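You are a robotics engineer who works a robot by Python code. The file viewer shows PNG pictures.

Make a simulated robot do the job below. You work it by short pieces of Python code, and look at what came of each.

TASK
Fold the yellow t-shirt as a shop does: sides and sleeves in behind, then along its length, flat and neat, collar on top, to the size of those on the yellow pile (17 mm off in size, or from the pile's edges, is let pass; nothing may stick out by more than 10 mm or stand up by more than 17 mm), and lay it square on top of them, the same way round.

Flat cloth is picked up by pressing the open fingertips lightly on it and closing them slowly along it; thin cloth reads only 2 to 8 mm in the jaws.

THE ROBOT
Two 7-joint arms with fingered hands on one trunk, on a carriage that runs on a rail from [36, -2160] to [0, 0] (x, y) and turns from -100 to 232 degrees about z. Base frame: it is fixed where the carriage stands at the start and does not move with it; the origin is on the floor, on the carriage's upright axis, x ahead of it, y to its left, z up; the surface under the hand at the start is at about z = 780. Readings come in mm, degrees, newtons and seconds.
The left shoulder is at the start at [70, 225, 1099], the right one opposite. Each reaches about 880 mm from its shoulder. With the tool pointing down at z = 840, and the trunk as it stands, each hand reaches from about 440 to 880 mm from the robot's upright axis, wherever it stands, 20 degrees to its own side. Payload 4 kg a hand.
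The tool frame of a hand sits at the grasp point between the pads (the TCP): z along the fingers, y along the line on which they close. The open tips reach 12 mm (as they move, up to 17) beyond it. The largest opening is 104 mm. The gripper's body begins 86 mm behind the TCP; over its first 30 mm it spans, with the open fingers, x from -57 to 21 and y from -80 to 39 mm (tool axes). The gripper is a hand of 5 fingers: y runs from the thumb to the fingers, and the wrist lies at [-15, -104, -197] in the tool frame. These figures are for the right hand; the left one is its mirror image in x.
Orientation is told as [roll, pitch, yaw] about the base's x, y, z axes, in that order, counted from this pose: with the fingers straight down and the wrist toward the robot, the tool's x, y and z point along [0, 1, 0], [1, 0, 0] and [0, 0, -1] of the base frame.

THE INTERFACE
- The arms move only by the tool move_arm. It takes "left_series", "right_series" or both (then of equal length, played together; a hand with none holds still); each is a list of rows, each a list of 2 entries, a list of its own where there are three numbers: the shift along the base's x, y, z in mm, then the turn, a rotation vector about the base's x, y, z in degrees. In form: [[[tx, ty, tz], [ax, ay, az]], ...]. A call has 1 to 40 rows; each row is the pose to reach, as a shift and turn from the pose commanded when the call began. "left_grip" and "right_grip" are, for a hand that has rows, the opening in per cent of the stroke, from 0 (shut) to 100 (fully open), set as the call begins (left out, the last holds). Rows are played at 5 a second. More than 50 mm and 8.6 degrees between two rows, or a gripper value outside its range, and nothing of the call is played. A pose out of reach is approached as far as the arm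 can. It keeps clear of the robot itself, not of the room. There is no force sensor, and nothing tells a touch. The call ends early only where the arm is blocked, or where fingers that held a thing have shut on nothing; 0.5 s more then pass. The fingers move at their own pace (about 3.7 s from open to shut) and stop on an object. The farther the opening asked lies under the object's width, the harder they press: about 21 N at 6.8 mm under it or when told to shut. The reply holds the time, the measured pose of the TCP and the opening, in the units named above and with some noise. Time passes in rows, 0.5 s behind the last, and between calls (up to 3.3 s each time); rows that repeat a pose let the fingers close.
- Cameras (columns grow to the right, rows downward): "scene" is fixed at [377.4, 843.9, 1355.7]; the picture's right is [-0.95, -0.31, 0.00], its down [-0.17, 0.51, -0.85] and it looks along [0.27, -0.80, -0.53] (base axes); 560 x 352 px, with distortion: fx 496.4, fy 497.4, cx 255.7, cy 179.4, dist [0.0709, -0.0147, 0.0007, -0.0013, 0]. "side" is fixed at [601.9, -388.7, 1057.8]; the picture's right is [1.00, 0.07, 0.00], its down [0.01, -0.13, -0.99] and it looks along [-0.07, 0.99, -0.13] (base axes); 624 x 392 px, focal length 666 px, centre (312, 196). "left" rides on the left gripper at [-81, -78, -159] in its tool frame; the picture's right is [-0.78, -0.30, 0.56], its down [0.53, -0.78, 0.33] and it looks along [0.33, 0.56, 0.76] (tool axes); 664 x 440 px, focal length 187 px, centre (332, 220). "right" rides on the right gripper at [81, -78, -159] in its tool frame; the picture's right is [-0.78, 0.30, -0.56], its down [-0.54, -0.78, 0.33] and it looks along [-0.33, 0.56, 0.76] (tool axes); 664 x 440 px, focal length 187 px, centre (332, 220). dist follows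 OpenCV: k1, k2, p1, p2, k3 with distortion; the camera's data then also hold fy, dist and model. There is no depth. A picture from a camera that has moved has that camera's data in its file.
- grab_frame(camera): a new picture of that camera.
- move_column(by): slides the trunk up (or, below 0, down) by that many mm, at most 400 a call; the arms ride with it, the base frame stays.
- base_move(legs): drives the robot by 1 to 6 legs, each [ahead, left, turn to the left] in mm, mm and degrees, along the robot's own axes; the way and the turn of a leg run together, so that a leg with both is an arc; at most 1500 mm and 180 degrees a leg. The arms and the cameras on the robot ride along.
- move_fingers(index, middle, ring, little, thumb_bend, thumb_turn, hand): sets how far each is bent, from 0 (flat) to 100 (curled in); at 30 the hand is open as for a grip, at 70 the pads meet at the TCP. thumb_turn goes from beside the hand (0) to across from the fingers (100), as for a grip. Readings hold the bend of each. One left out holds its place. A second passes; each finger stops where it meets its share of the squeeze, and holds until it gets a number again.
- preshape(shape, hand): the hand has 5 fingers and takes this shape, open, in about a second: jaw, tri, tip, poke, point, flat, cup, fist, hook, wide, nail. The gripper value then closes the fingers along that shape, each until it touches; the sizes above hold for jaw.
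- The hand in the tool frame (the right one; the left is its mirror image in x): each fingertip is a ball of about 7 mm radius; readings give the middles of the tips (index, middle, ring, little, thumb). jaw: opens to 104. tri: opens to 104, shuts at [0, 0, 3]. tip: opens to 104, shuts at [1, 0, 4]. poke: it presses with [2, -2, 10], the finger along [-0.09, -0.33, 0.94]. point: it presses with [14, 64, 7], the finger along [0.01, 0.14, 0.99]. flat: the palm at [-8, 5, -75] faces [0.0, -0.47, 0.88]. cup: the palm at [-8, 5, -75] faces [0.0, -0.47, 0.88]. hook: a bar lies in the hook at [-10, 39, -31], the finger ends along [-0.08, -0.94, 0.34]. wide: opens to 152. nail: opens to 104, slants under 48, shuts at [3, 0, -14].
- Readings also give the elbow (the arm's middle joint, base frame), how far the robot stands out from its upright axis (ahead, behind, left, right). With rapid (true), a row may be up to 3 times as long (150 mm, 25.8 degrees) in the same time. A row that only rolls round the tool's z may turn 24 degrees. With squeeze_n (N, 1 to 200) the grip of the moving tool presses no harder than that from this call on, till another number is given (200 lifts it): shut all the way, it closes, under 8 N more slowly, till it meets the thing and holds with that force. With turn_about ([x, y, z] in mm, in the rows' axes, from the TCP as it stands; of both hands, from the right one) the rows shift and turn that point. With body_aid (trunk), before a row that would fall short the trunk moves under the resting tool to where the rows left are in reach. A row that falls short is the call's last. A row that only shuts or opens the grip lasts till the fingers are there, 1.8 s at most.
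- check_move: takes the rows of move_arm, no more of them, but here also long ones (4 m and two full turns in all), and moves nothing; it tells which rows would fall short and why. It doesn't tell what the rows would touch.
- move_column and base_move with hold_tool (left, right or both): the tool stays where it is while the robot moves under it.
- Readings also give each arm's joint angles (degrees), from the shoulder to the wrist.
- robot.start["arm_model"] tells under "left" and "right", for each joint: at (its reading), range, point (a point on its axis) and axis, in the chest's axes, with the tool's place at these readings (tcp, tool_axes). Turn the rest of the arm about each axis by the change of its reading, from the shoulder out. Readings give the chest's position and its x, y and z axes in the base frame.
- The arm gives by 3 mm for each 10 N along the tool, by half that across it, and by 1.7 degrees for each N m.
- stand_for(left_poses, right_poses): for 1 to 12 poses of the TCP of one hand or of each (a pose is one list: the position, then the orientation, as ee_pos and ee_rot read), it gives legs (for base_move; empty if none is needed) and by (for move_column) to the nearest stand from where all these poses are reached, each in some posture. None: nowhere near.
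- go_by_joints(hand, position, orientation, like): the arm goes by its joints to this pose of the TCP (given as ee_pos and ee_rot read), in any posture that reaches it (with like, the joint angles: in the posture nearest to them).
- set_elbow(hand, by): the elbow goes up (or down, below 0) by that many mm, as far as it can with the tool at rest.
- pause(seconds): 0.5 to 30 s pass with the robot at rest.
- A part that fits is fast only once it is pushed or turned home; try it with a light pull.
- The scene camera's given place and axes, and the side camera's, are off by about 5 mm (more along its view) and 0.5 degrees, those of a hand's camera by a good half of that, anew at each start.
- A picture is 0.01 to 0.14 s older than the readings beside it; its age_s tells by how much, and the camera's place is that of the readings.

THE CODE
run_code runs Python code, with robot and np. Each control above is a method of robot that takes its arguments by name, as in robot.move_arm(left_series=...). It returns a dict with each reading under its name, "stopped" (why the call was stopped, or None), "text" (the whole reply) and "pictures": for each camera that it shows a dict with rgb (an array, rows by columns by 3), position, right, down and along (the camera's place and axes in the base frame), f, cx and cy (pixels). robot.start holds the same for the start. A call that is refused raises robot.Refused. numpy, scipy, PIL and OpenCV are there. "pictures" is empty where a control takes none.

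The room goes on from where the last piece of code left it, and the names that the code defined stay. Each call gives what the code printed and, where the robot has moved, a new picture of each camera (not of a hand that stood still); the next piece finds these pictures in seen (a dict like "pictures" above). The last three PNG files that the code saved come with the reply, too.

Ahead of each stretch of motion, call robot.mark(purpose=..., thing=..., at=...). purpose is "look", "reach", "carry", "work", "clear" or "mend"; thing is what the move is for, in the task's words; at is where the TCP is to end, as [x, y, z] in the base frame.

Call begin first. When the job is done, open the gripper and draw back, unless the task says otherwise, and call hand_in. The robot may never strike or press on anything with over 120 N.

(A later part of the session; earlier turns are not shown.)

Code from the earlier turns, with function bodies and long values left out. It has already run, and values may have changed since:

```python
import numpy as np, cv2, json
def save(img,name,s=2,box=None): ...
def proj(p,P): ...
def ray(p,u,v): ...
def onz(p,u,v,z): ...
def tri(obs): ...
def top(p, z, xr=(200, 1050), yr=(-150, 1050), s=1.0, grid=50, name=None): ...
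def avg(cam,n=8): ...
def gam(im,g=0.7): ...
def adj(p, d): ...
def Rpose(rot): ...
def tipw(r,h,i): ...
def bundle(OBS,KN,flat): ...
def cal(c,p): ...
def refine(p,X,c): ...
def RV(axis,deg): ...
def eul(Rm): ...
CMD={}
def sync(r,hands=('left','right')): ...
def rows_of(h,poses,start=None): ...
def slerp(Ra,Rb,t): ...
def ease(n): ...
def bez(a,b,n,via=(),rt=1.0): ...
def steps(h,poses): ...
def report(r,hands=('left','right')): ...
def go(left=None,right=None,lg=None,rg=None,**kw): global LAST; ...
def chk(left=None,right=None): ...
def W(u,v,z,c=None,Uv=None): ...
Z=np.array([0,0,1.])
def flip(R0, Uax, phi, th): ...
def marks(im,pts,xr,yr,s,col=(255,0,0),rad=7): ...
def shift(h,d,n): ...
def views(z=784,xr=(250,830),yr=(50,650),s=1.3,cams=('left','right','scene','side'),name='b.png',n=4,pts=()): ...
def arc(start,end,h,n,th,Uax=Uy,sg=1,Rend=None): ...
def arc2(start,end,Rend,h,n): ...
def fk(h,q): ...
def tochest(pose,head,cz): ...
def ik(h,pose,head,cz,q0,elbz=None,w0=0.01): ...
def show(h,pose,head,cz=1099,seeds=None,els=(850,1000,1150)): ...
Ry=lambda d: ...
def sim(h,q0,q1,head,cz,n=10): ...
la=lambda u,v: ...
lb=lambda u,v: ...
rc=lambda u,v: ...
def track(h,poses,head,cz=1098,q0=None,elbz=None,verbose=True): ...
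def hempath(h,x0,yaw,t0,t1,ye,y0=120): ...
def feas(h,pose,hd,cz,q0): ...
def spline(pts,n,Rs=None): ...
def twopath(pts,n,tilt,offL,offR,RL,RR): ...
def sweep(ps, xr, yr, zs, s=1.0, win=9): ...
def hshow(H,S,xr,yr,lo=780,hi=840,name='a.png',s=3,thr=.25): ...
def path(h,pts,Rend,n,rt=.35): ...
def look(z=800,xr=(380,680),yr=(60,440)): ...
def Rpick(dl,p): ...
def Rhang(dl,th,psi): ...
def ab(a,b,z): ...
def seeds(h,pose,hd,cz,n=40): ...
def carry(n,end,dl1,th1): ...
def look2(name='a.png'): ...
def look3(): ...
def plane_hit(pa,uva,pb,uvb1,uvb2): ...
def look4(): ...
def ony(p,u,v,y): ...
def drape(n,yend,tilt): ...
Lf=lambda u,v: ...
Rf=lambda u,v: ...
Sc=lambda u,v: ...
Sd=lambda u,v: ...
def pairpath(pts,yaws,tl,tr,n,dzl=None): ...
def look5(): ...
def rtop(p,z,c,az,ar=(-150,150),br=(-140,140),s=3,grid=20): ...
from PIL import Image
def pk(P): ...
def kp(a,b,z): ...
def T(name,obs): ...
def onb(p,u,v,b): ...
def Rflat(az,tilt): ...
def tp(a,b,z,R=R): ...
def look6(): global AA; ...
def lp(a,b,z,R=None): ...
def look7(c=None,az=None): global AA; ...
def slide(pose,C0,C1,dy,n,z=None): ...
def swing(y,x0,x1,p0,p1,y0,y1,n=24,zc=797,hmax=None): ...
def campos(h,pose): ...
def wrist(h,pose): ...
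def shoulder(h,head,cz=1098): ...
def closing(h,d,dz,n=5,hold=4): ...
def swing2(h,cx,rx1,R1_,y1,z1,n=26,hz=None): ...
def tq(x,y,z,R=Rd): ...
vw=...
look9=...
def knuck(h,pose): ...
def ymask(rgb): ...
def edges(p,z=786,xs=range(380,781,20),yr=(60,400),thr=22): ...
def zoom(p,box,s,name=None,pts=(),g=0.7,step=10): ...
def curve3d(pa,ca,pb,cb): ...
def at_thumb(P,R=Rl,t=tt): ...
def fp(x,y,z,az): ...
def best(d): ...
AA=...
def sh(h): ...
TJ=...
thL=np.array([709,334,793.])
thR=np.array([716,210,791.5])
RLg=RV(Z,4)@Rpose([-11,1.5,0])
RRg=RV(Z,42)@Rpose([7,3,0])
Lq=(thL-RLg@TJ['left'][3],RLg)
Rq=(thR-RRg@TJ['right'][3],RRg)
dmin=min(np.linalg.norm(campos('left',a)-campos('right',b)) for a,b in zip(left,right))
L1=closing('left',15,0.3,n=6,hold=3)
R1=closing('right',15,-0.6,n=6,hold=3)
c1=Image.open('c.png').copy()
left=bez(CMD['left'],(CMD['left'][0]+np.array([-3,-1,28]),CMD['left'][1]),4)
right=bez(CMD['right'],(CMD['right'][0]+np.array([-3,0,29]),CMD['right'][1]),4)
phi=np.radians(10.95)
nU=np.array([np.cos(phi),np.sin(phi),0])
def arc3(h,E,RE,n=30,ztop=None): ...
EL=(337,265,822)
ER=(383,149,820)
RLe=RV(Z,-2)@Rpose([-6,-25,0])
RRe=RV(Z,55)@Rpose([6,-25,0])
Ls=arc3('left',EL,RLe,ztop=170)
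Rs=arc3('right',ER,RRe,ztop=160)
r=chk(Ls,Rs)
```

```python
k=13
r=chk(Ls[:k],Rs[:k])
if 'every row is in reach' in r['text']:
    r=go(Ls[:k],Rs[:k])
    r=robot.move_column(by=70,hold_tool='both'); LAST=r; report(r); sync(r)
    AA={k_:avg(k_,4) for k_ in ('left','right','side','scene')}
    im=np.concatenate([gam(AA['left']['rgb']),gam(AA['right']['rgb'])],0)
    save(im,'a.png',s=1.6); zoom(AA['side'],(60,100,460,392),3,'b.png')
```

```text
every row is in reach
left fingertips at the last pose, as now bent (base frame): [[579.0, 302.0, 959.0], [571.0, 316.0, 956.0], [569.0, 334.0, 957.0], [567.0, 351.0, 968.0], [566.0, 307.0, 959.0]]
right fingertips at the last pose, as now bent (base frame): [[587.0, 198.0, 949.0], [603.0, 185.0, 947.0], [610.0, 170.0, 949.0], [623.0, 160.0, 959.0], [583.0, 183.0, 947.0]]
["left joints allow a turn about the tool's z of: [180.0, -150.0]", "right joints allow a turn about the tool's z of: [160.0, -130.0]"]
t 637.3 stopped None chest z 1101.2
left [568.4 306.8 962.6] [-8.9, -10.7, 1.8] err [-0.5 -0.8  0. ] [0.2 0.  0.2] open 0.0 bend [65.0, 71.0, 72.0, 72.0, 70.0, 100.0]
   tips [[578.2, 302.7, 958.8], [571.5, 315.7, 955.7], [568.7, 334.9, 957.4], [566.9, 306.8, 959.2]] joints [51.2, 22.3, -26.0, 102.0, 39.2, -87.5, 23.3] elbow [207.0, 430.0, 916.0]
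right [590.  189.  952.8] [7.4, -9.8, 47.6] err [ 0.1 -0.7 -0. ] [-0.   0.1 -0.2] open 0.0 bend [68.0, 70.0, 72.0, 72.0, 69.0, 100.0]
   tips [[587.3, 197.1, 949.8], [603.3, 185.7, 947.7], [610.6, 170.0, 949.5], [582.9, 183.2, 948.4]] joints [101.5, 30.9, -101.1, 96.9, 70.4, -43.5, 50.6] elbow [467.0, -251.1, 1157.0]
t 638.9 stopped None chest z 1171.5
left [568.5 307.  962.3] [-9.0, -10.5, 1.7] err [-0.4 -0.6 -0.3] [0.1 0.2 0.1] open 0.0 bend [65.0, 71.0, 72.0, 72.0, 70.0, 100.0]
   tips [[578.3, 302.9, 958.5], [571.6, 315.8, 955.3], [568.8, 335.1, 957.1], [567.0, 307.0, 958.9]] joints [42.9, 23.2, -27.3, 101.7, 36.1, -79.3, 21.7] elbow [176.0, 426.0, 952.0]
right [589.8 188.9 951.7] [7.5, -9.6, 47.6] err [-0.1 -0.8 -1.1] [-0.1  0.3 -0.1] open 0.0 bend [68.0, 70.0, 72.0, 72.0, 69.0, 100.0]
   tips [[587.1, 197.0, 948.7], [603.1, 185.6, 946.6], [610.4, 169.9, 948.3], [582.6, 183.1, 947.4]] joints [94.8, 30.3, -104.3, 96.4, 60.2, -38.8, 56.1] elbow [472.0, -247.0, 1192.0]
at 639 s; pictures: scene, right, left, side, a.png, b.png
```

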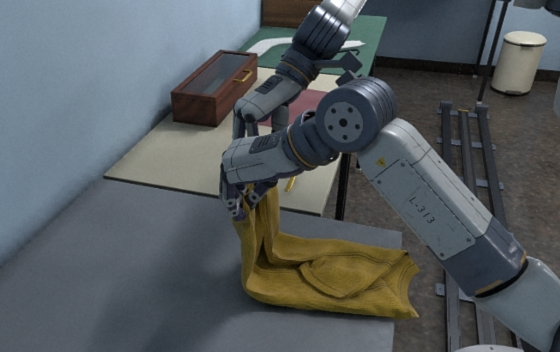

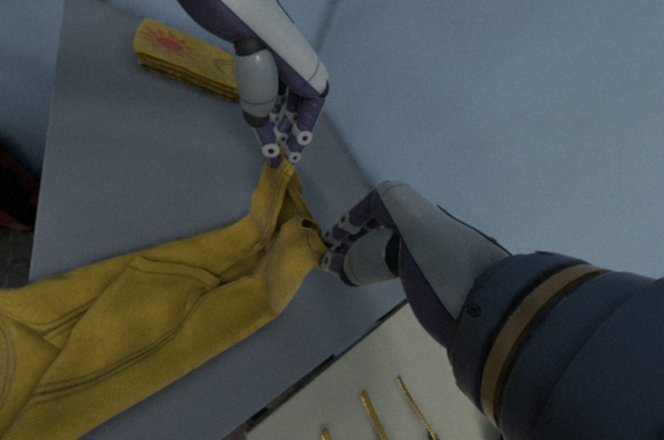

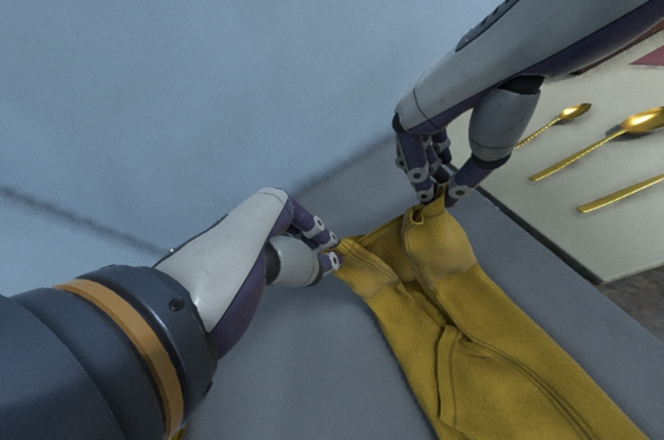

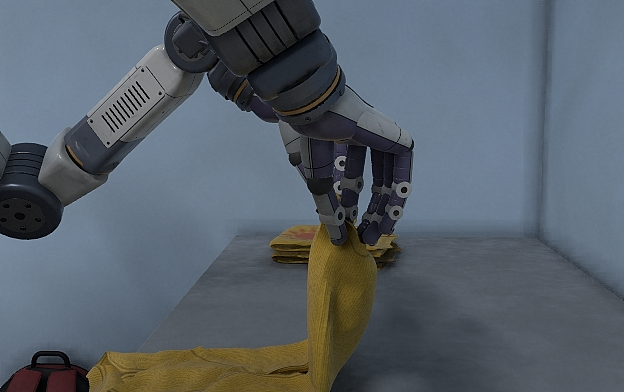

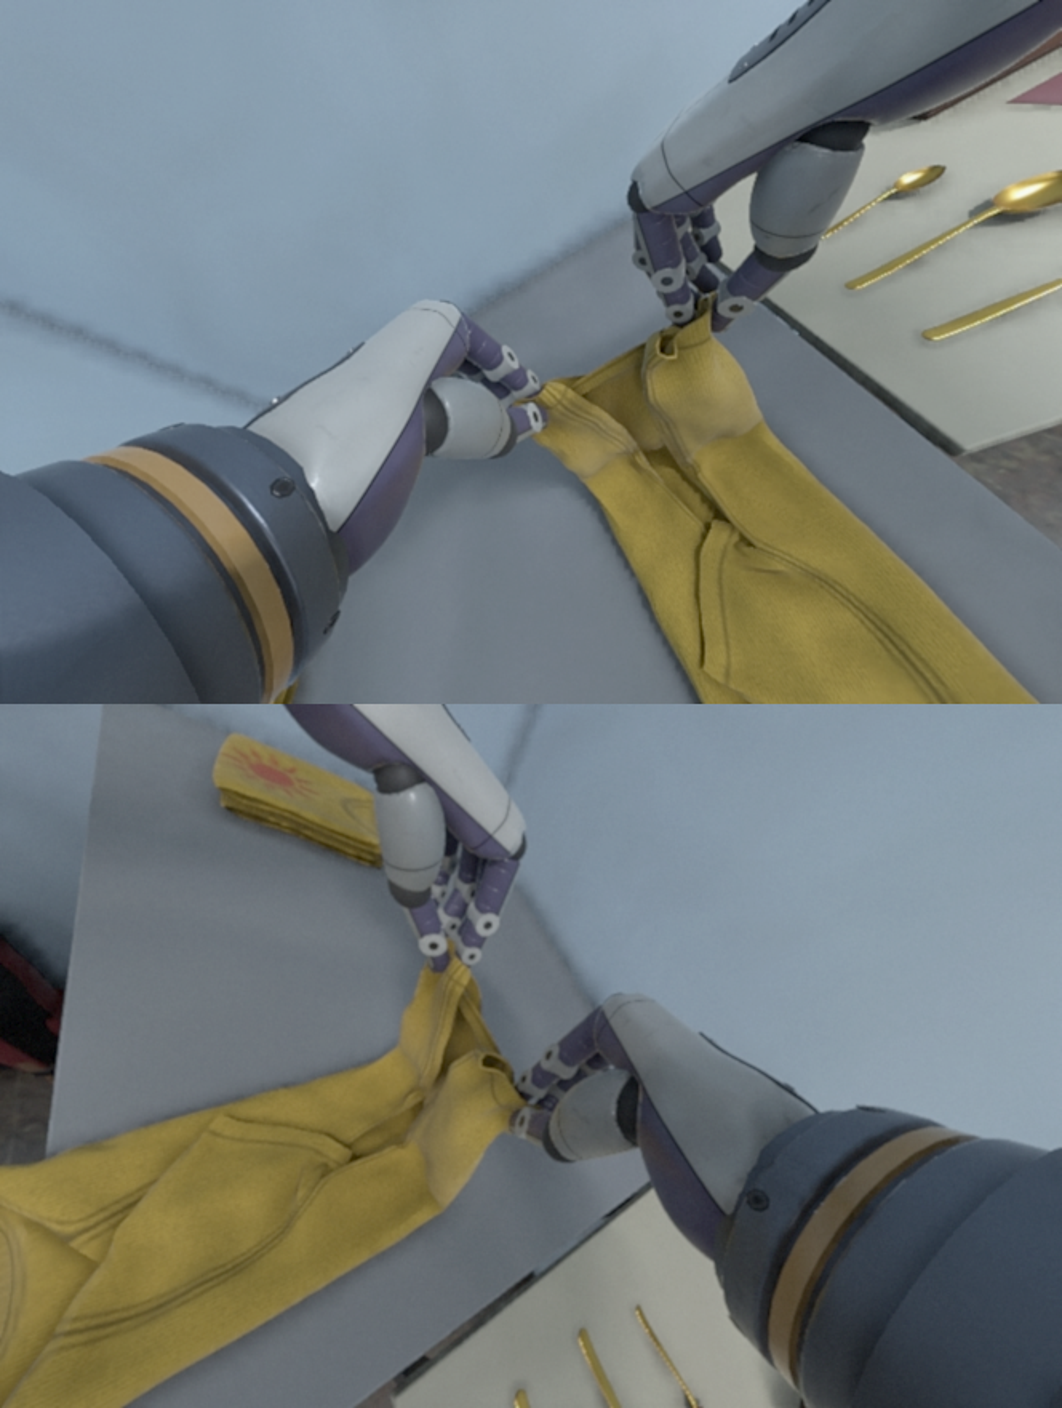

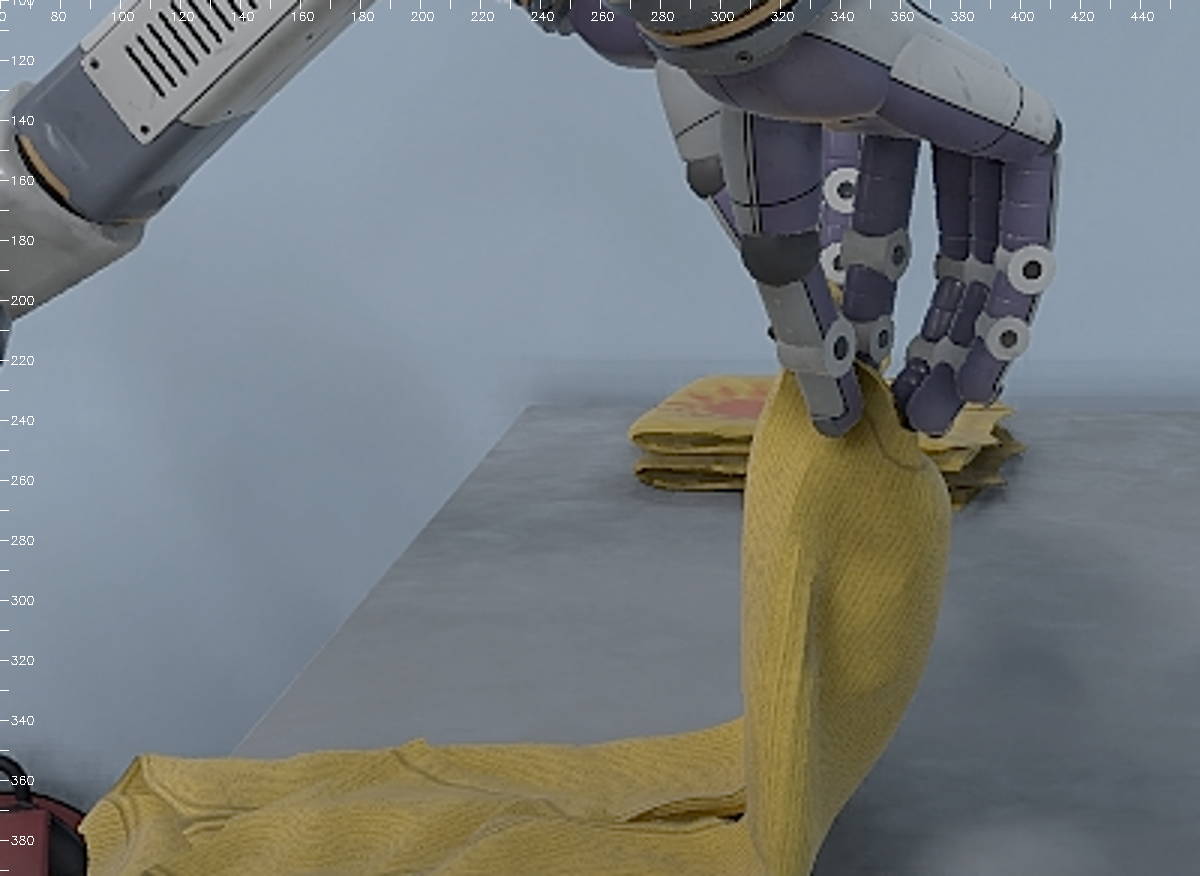

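```python
r=chk(Ls[k:],Rs[k:])
if 'every row is in reach' in r['text']:
    r=go(Ls[k:k+9],Rs[k:k+9])
    B1={k_:avg(k_,2) for k_ in ('side','scene')}
    r=go(Ls[k+9:],Rs[k+9:])
    AA={k_:avg(k_,6) for k_ in ('left','right','side','scene')}
    im=np.concatenate([gam(AA['left']['rgb']),gam(AA['right']['rgb'])],0)
    save(im,'a.png',s=1.6); zoom(AA['side'],(40,250,400,392),3,'c.png'); vw(790,(260,620),(90,380),2.2,('left','right','scene'),'b.png')
```

```text
every row is in reach
left fingertips at the last pose, as now bent (base frame): [[347.0, 260.0, 821.0], [341.0, 274.0, 817.0], [340.0, 292.0, 819.0], [337.0, 309.0, 829.0], [336.0, 265.0, 818.0]]
right fingertips at the last pose, as now bent (base frame): [[380.0, 158.0, 819.0], [397.0, 148.0, 817.0], [406.0, 134.0, 818.0], [418.0, 123.0, 829.0], [378.0, 143.0, 814.0]]
["left joints allow a turn about the tool's z of: [280.0, -80.0]", "right joints allow a turn about the tool's z of: [100.0, -200.0]"]
t 641.5 stopped None chest z 1170.6
left [389.9 274.2 916.5] [-6.8, -21.5, -1.0] err [ 0.7 -0.4  0.7] [ 0.1 -0.3 -0. ] open 0.0 bend [65.0, 71.0, 72.0, 72.0, 70.0, 100.0]
   tips [[400.1, 269.8, 914.5], [394.5, 283.1, 910.6], [392.1, 302.5, 912.6], [389.1, 274.4, 912.9]] joints [4.7, 38.2, -18.4, 140.2, 24.6, -66.5, 28.6] elbow [-26.0, 444.0, 902.0]
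right [429.6 158.3 909.2] [6.7, -21.1, 53.0] err [0.2 0.2 0.6] [0.1 0.  0.1] open 0.0 bend [68.0, 70.0, 72.0, 72.0, 69.0, 100.0]
   tips [[426.7, 168.1, 907.1], [443.7, 156.9, 905.7], [452.2, 141.7, 906.2], [423.7, 152.7, 903.1]] joints [77.4, 39.2, -101.5, 129.5, 13.3, -53.0, 83.0] elbow [453.0, -300.0, 1107.0]
["left joints allow a turn about the tool's z of: [50.0, -50.0]", "right joints allow a turn about the tool's z of: [100.0, -210.0]"]
t 644.4 stopped None chest z 1170.2
left [337.  264.6 822.1] [-6.0, -25.3, -2.1] err [ 0.  -0.4  0.1] [-0.  -0.3 -0.1] open 0.0 bend [65.0, 71.0, 72.0, 72.0, 70.0, 100.0]
   tips [[347.2, 260.1, 820.7], [342.1, 273.5, 816.6], [339.9, 292.9, 818.7], [336.4, 264.8, 818.5]] joints [-20.9, 38.1, -16.6, 136.8, 10.0, -40.2, 25.4] elbow [-141.0, 407.0, 910.0]
right [383.7 149.2 821.3] [6.0, -25.1, 54.9] err [0.7 0.2 1.3] [ 0.1 -0.1 -0.1] open 0.0 bend [68.0, 70.0, 72.0, 72.0, 69.0, 100.0]
   tips [[380.6, 159.0, 819.5], [398.0, 148.4, 818.4], [406.9, 133.4, 818.7], [378.3, 143.7, 814.7]] joints [59.6, 38.8, -105.2, 127.2, -13.5, -52.6, 88.2] elbow [422.0, -308.0, 1025.0]
at 647 s; pictures: scene, right, left, side, a.png, c.png, b.png
```

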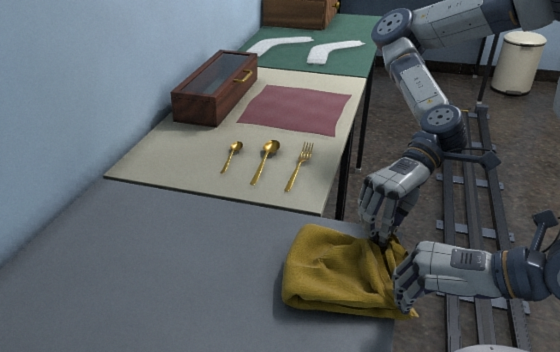

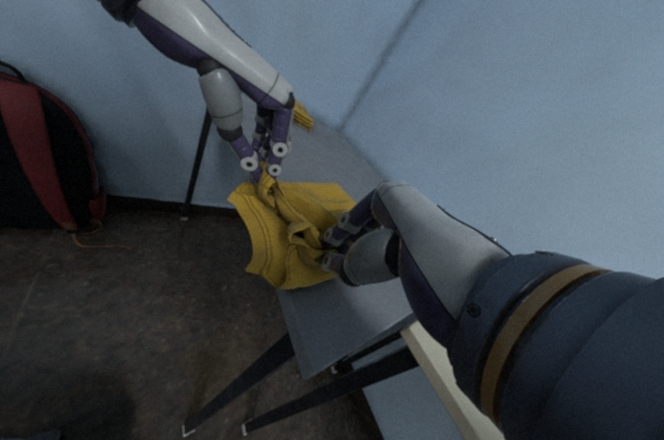

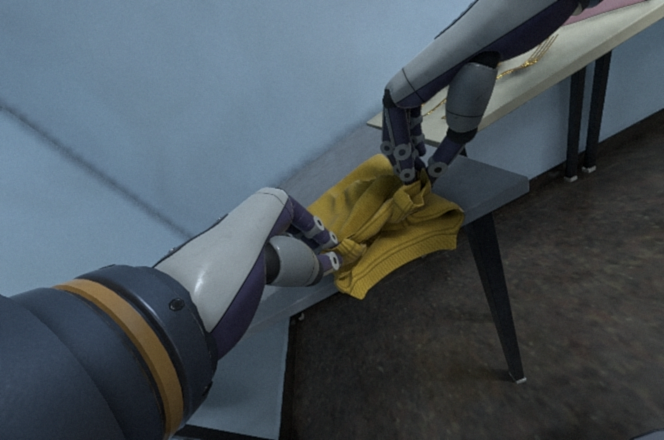

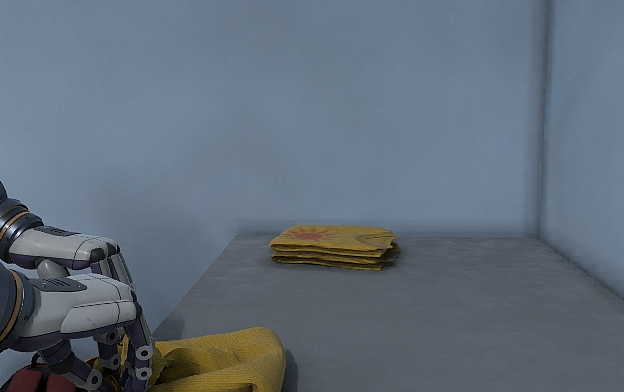

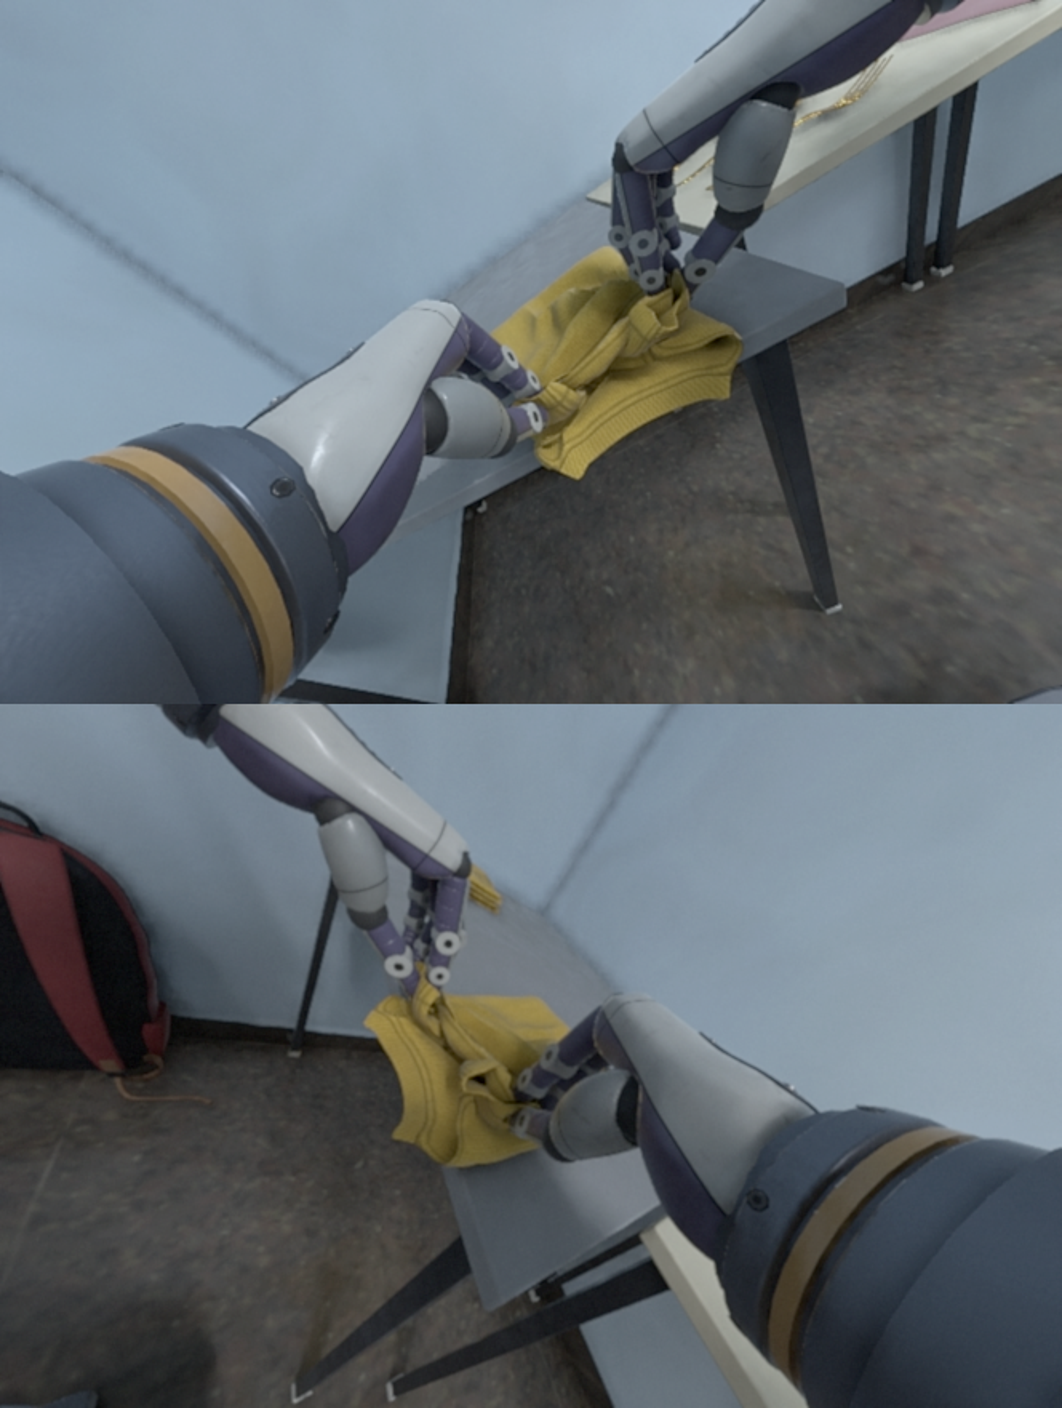

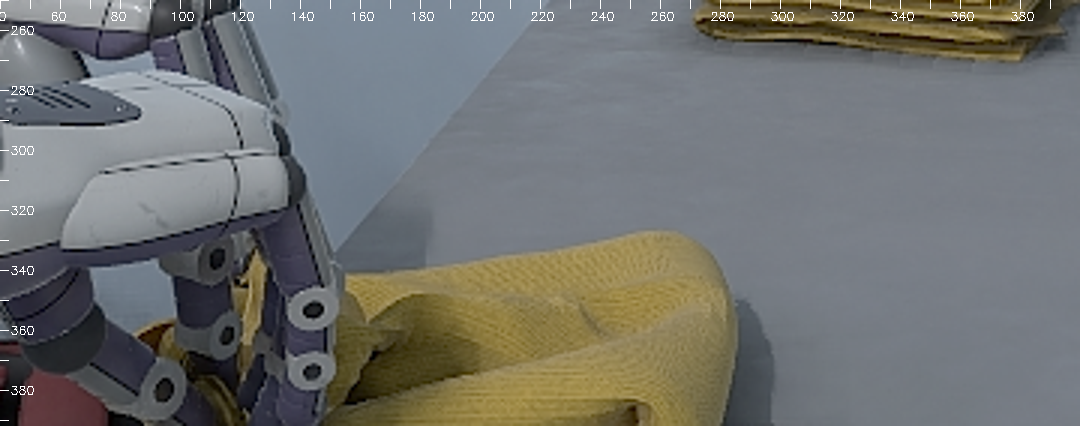

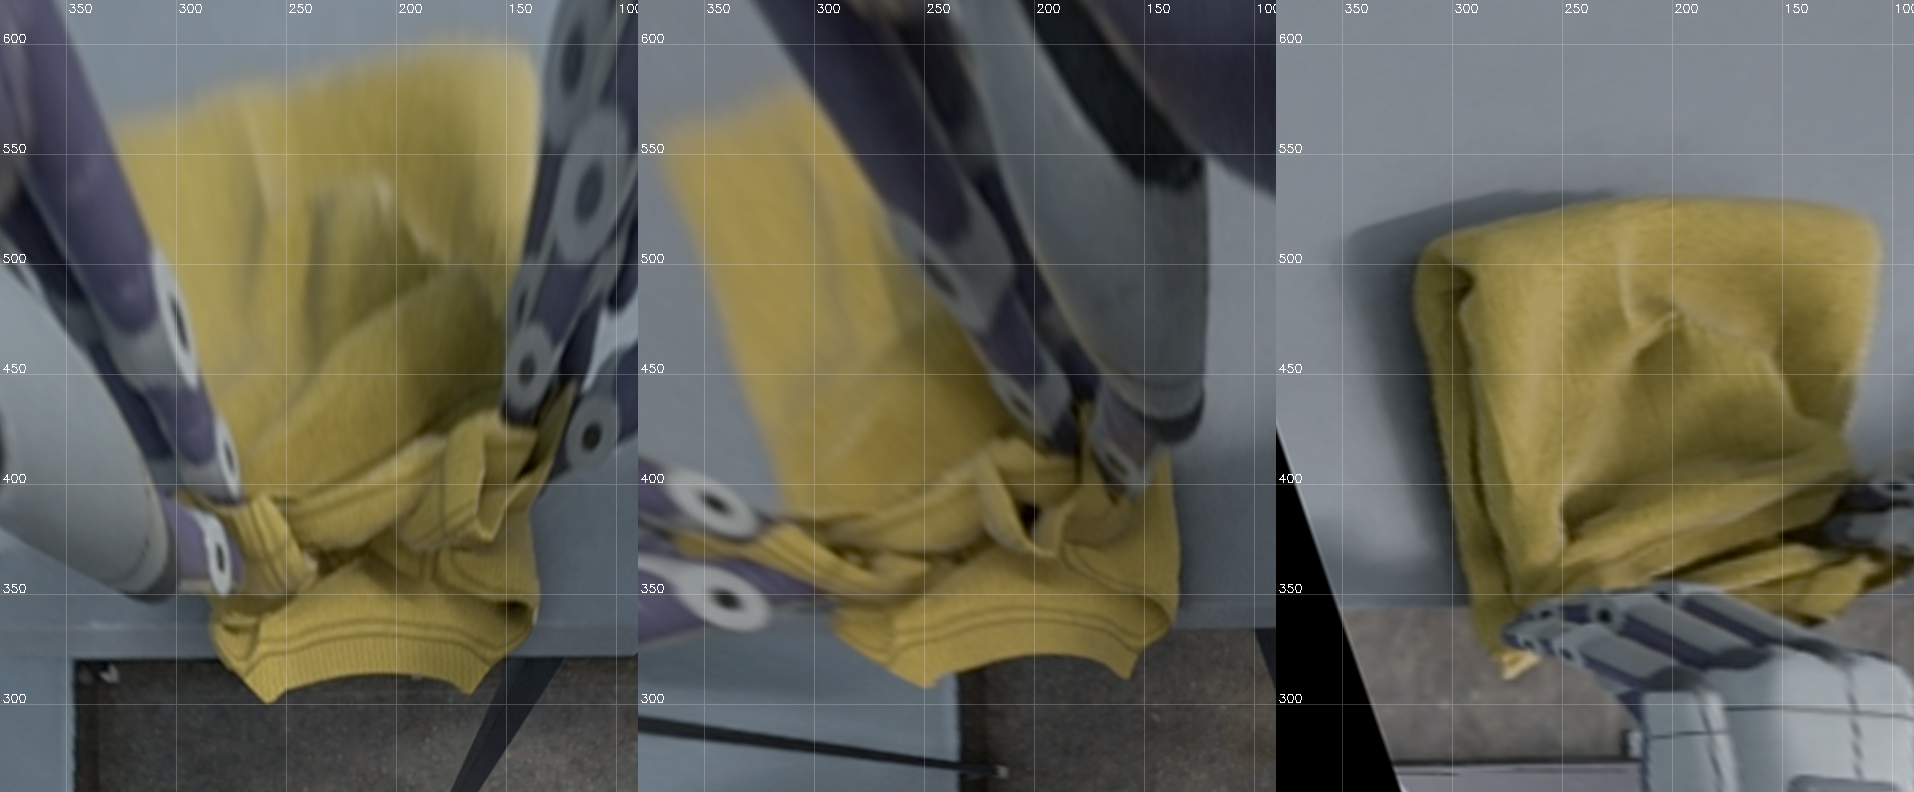

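```python
pL,RL=CMD['left']; pR,RR=CMD['right']
eL=(np.array([329,264,810.]),RL); eR=(np.array([366,147,811.]),RR)
left=bez((pL,RL),eL,5); right=bez((pR,RR),eR,5)
r=chk(left,right)
if 'every row is in reach' in r['text']:
    r=go(left,right)
    AA={k_:avg(k_,4) for k_ in ('left','right','side','scene')}
    zoom(AA['left'],(290,130,490,320),6,'a.png'); zoom(AA['side'],(40,280,320,392),4,'c.png'); zoom(AA['scene'],(265,200,435,335),7,'b.png')
```

```text
every row is in reach
left fingertips at the last pose, as now bent (base frame): [[339.0, 259.0, 809.0], [333.0, 273.0, 805.0], [332.0, 291.0, 807.0], [329.0, 308.0, 817.0], [328.0, 264.0, 806.0]]
right fingertips at the last pose, as now bent (base frame): [[364.0, 157.0, 810.0], [380.0, 146.0, 808.0], [389.0, 132.0, 809.0], [401.0, 121.0, 820.0], [361.0, 141.0, 805.0]]
["left joints allow a turn about the tool's z of: [50.0, -50.0]", "right joints allow a turn about the tool's z of: [100.0, -200.0]"]
t 648.5 stopped None chest z 1170.2
left [329.  263.6 810.6] [-6.0, -25.3, -2.1] err [ 0.  -0.4  0.6] [-0.  -0.3 -0.1] open 0.0 bend [65.0, 71.0, 72.0, 72.0, 70.0, 100.0]
   tips [[339.2, 259.1, 809.2], [334.1, 272.5, 805.1], [331.9, 291.9, 807.2], [328.4, 263.8, 807.0]] joints [-23.5, 37.8, -16.3, 136.0, 8.7, -37.5, 25.1] elbow [-152.1, 402.0, 913.0]
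right [366.5 147.5 812.2] [6.0, -25.1, 54.9] err [0.5 0.5 1.2] [ 0.1 -0.1 -0.1] open 0.0 bend [68.0, 70.0, 72.0, 72.0, 69.0, 100.0]
   tips [[363.4, 157.3, 810.4], [380.8, 146.7, 809.3], [389.7, 131.7, 809.6], [361.1, 142.0, 805.6]] joints [56.6, 38.1, -105.6, 127.9, -16.5, -54.7, 88.2] elbow [415.0, -307.0, 1012.0]
at 649 s; pictures: scene, right, left, side, a.png, c.png, b.png
```

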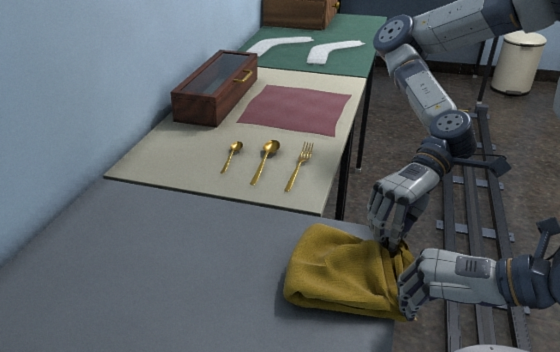

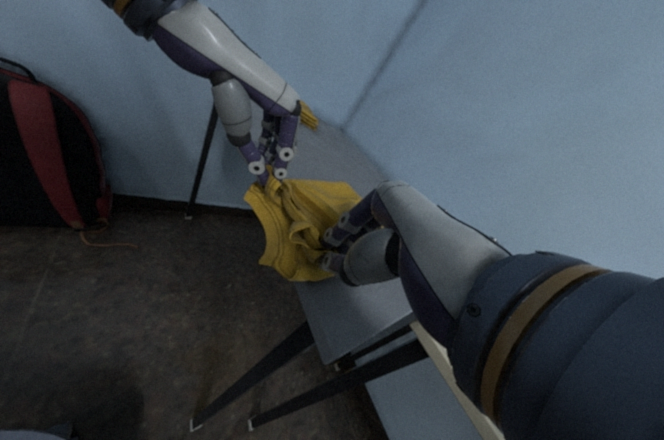

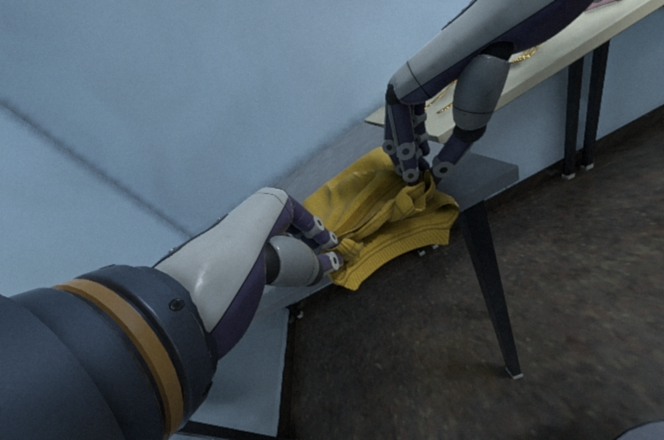

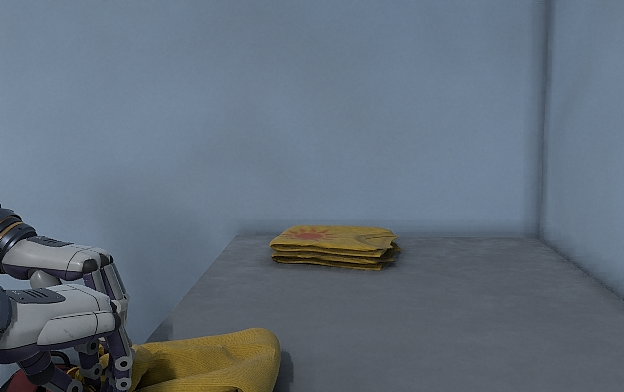

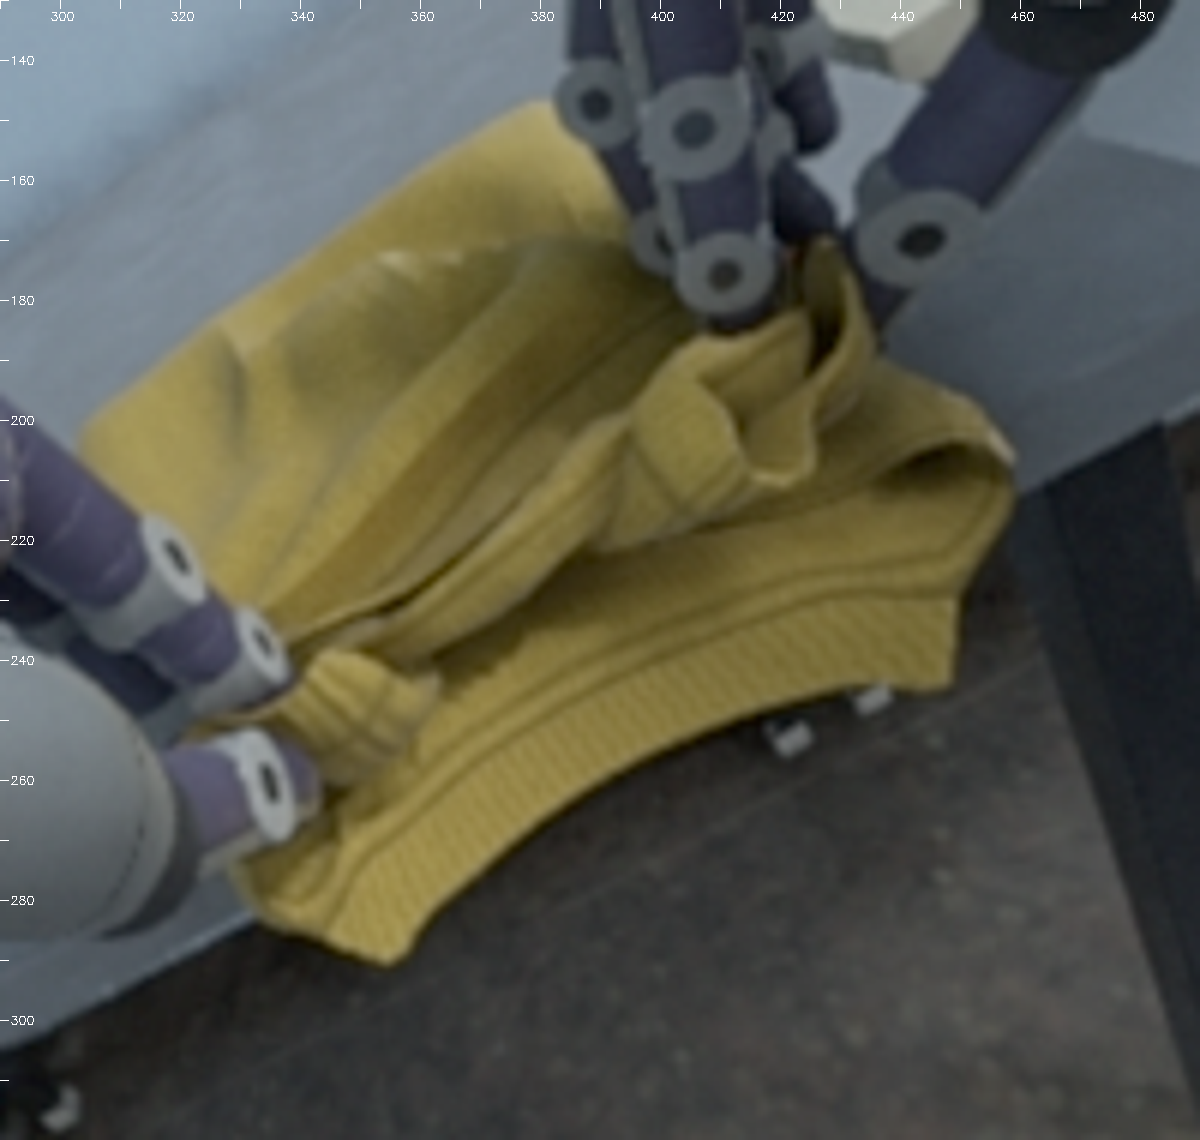

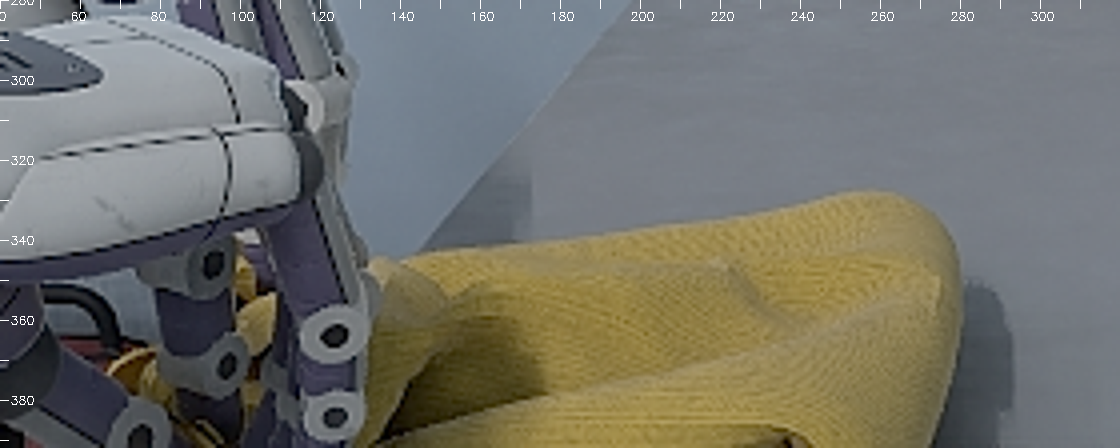

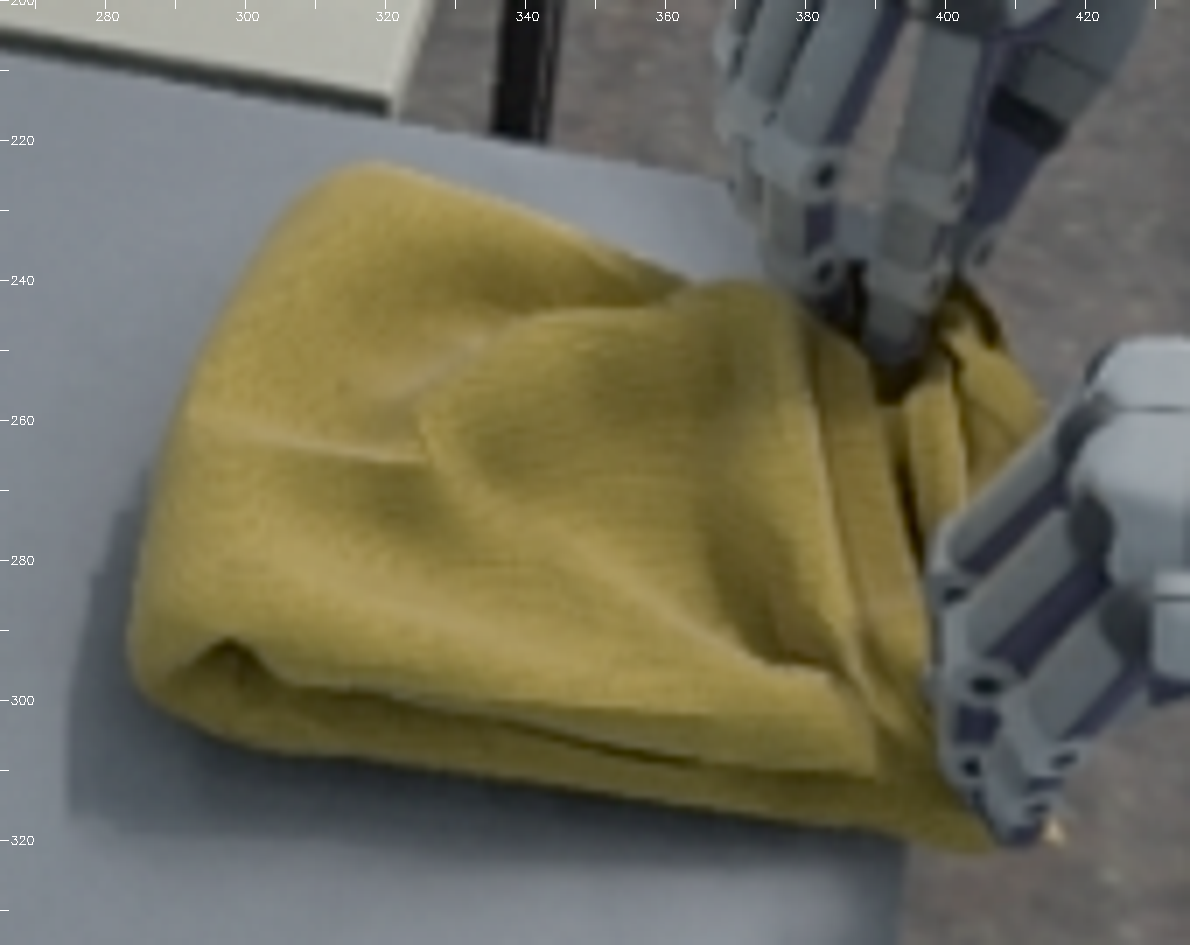

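```python
pL,RL=CMD['left']; pR,RR=CMD['right']
dL=np.array([-1.,-0.05,0]); dR=np.array([-0.85,-0.5,0])
left=[(pL+dL*d+Z*z,slerp(RL,RV(Z,-8)@Rpose([-6,-12,0]),s)) for d,z,s in((3,0,.1),(7,0,.2),(11,0,.35),(15,0,.5),(22,0,.65),(30,0,.8),(37,2,.9),(41,10,1))]
right=[(pR+dR*d+Z*z,slerp(RR,RV(Z,42)@Rpose([6,-12,0]),s)) for d,z,s in((3,0,.1),(7,0,.2),(11,-1,.35),(15,-1,.5),(22,-2,.65),(30,-2,.8),(37,0,.9),(41,8,1))]
Lv=(np.array([440,400,900.]),Rpose([4,-14,-50])); Rv=(np.array([450,110,900.]),Rpose([0,-20,45]))
left+=bez(left[-1],Lv,12,via=[left[-1][0]+np.array([0,15,75]),(380,360,900)]); right+=bez(right[-1],Rv,12,via=[right[-1][0]+np.array([0,-5,80]),(400,110,900)])
print(min(np.linalg.norm(campos('left',a)-campos('right',b)) for a,b in zip(left,right)))
r=chk(left,right)
if 'every row is in reach' in r['text']:
    robot.mark(purpose='clear',thing='hem of the yellow t-shirt',at=[440,400,900])
    r=go(left,right,lg=30,rg=30)
    AA={k_:avg(k_,6) for k_ in ('left','right','side','scene')}
    zoom(AA['side'],(40,280,320,392),4,'c.png'); zoom(AA['scene'],(265,200,435,335),7,'a.png'); vw(800,(260,600),(90,380),2.2,('left','right','scene'),'b.png')
```

```text
120.03555361678978
every row is in reach
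left fingertips at the last pose, as now bent (base frame): [[444.0, 390.0, 896.0], [449.0, 405.0, 896.0], [462.0, 418.0, 901.0], [471.0, 429.0, 915.0], [440.0, 402.0, 897.0]]
right fingertips at the last pose, as now bent (base frame): [[450.0, 120.0, 898.0], [464.0, 106.0, 898.0], [469.0, 90.0, 901.0], [479.0, 78.0, 913.0], [443.0, 105.0, 895.0]]
["left joints allow a turn about the tool's z of: [150.0, -190.0]", "right joints allow a turn about the tool's z of: [50.0, -70.0]"]
t 653.1 stopped None chest z 1171.3
left [440.7 399.4 900.9] [3.9, -14.5, -50.2] err [ 0.7 -0.6  0.9] [-0.4 -0.2 -0.2] open 29.6 bend [58.0, 58.0, 58.0, 58.0, 59.0, 100.0]
   tips [[451.0, 378.9, 902.0], [464.2, 388.1, 903.8], [475.9, 400.8, 908.4], [426.3, 416.3, 892.8]] joints [31.5, 54.2, -27.4, 99.0, 95.7, -63.5, -49.7] elbow [31.0, 531.0, 1005.0]
right [450.3 109.9 901. ] [0.0, -20.2, 45.2] err [ 0.3 -0.1  1. ] [ 0.1 -0.1  0.2] open 32.3 bend [58.0, 58.0, 58.0, 58.0, 58.0, 100.0]
   tips [[461.2, 129.8, 905.3], [474.4, 118.1, 904.4], [484.0, 106.2, 909.1], [435.7, 94.4, 890.3]] joints [69.0, 43.2, -95.0, 133.6, 10.1, -67.0, 78.3] elbow [435.0, -325.0, 1076.0]
at 653 s; pictures: scene, right, left, side, c.png, a.png, b.png
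```

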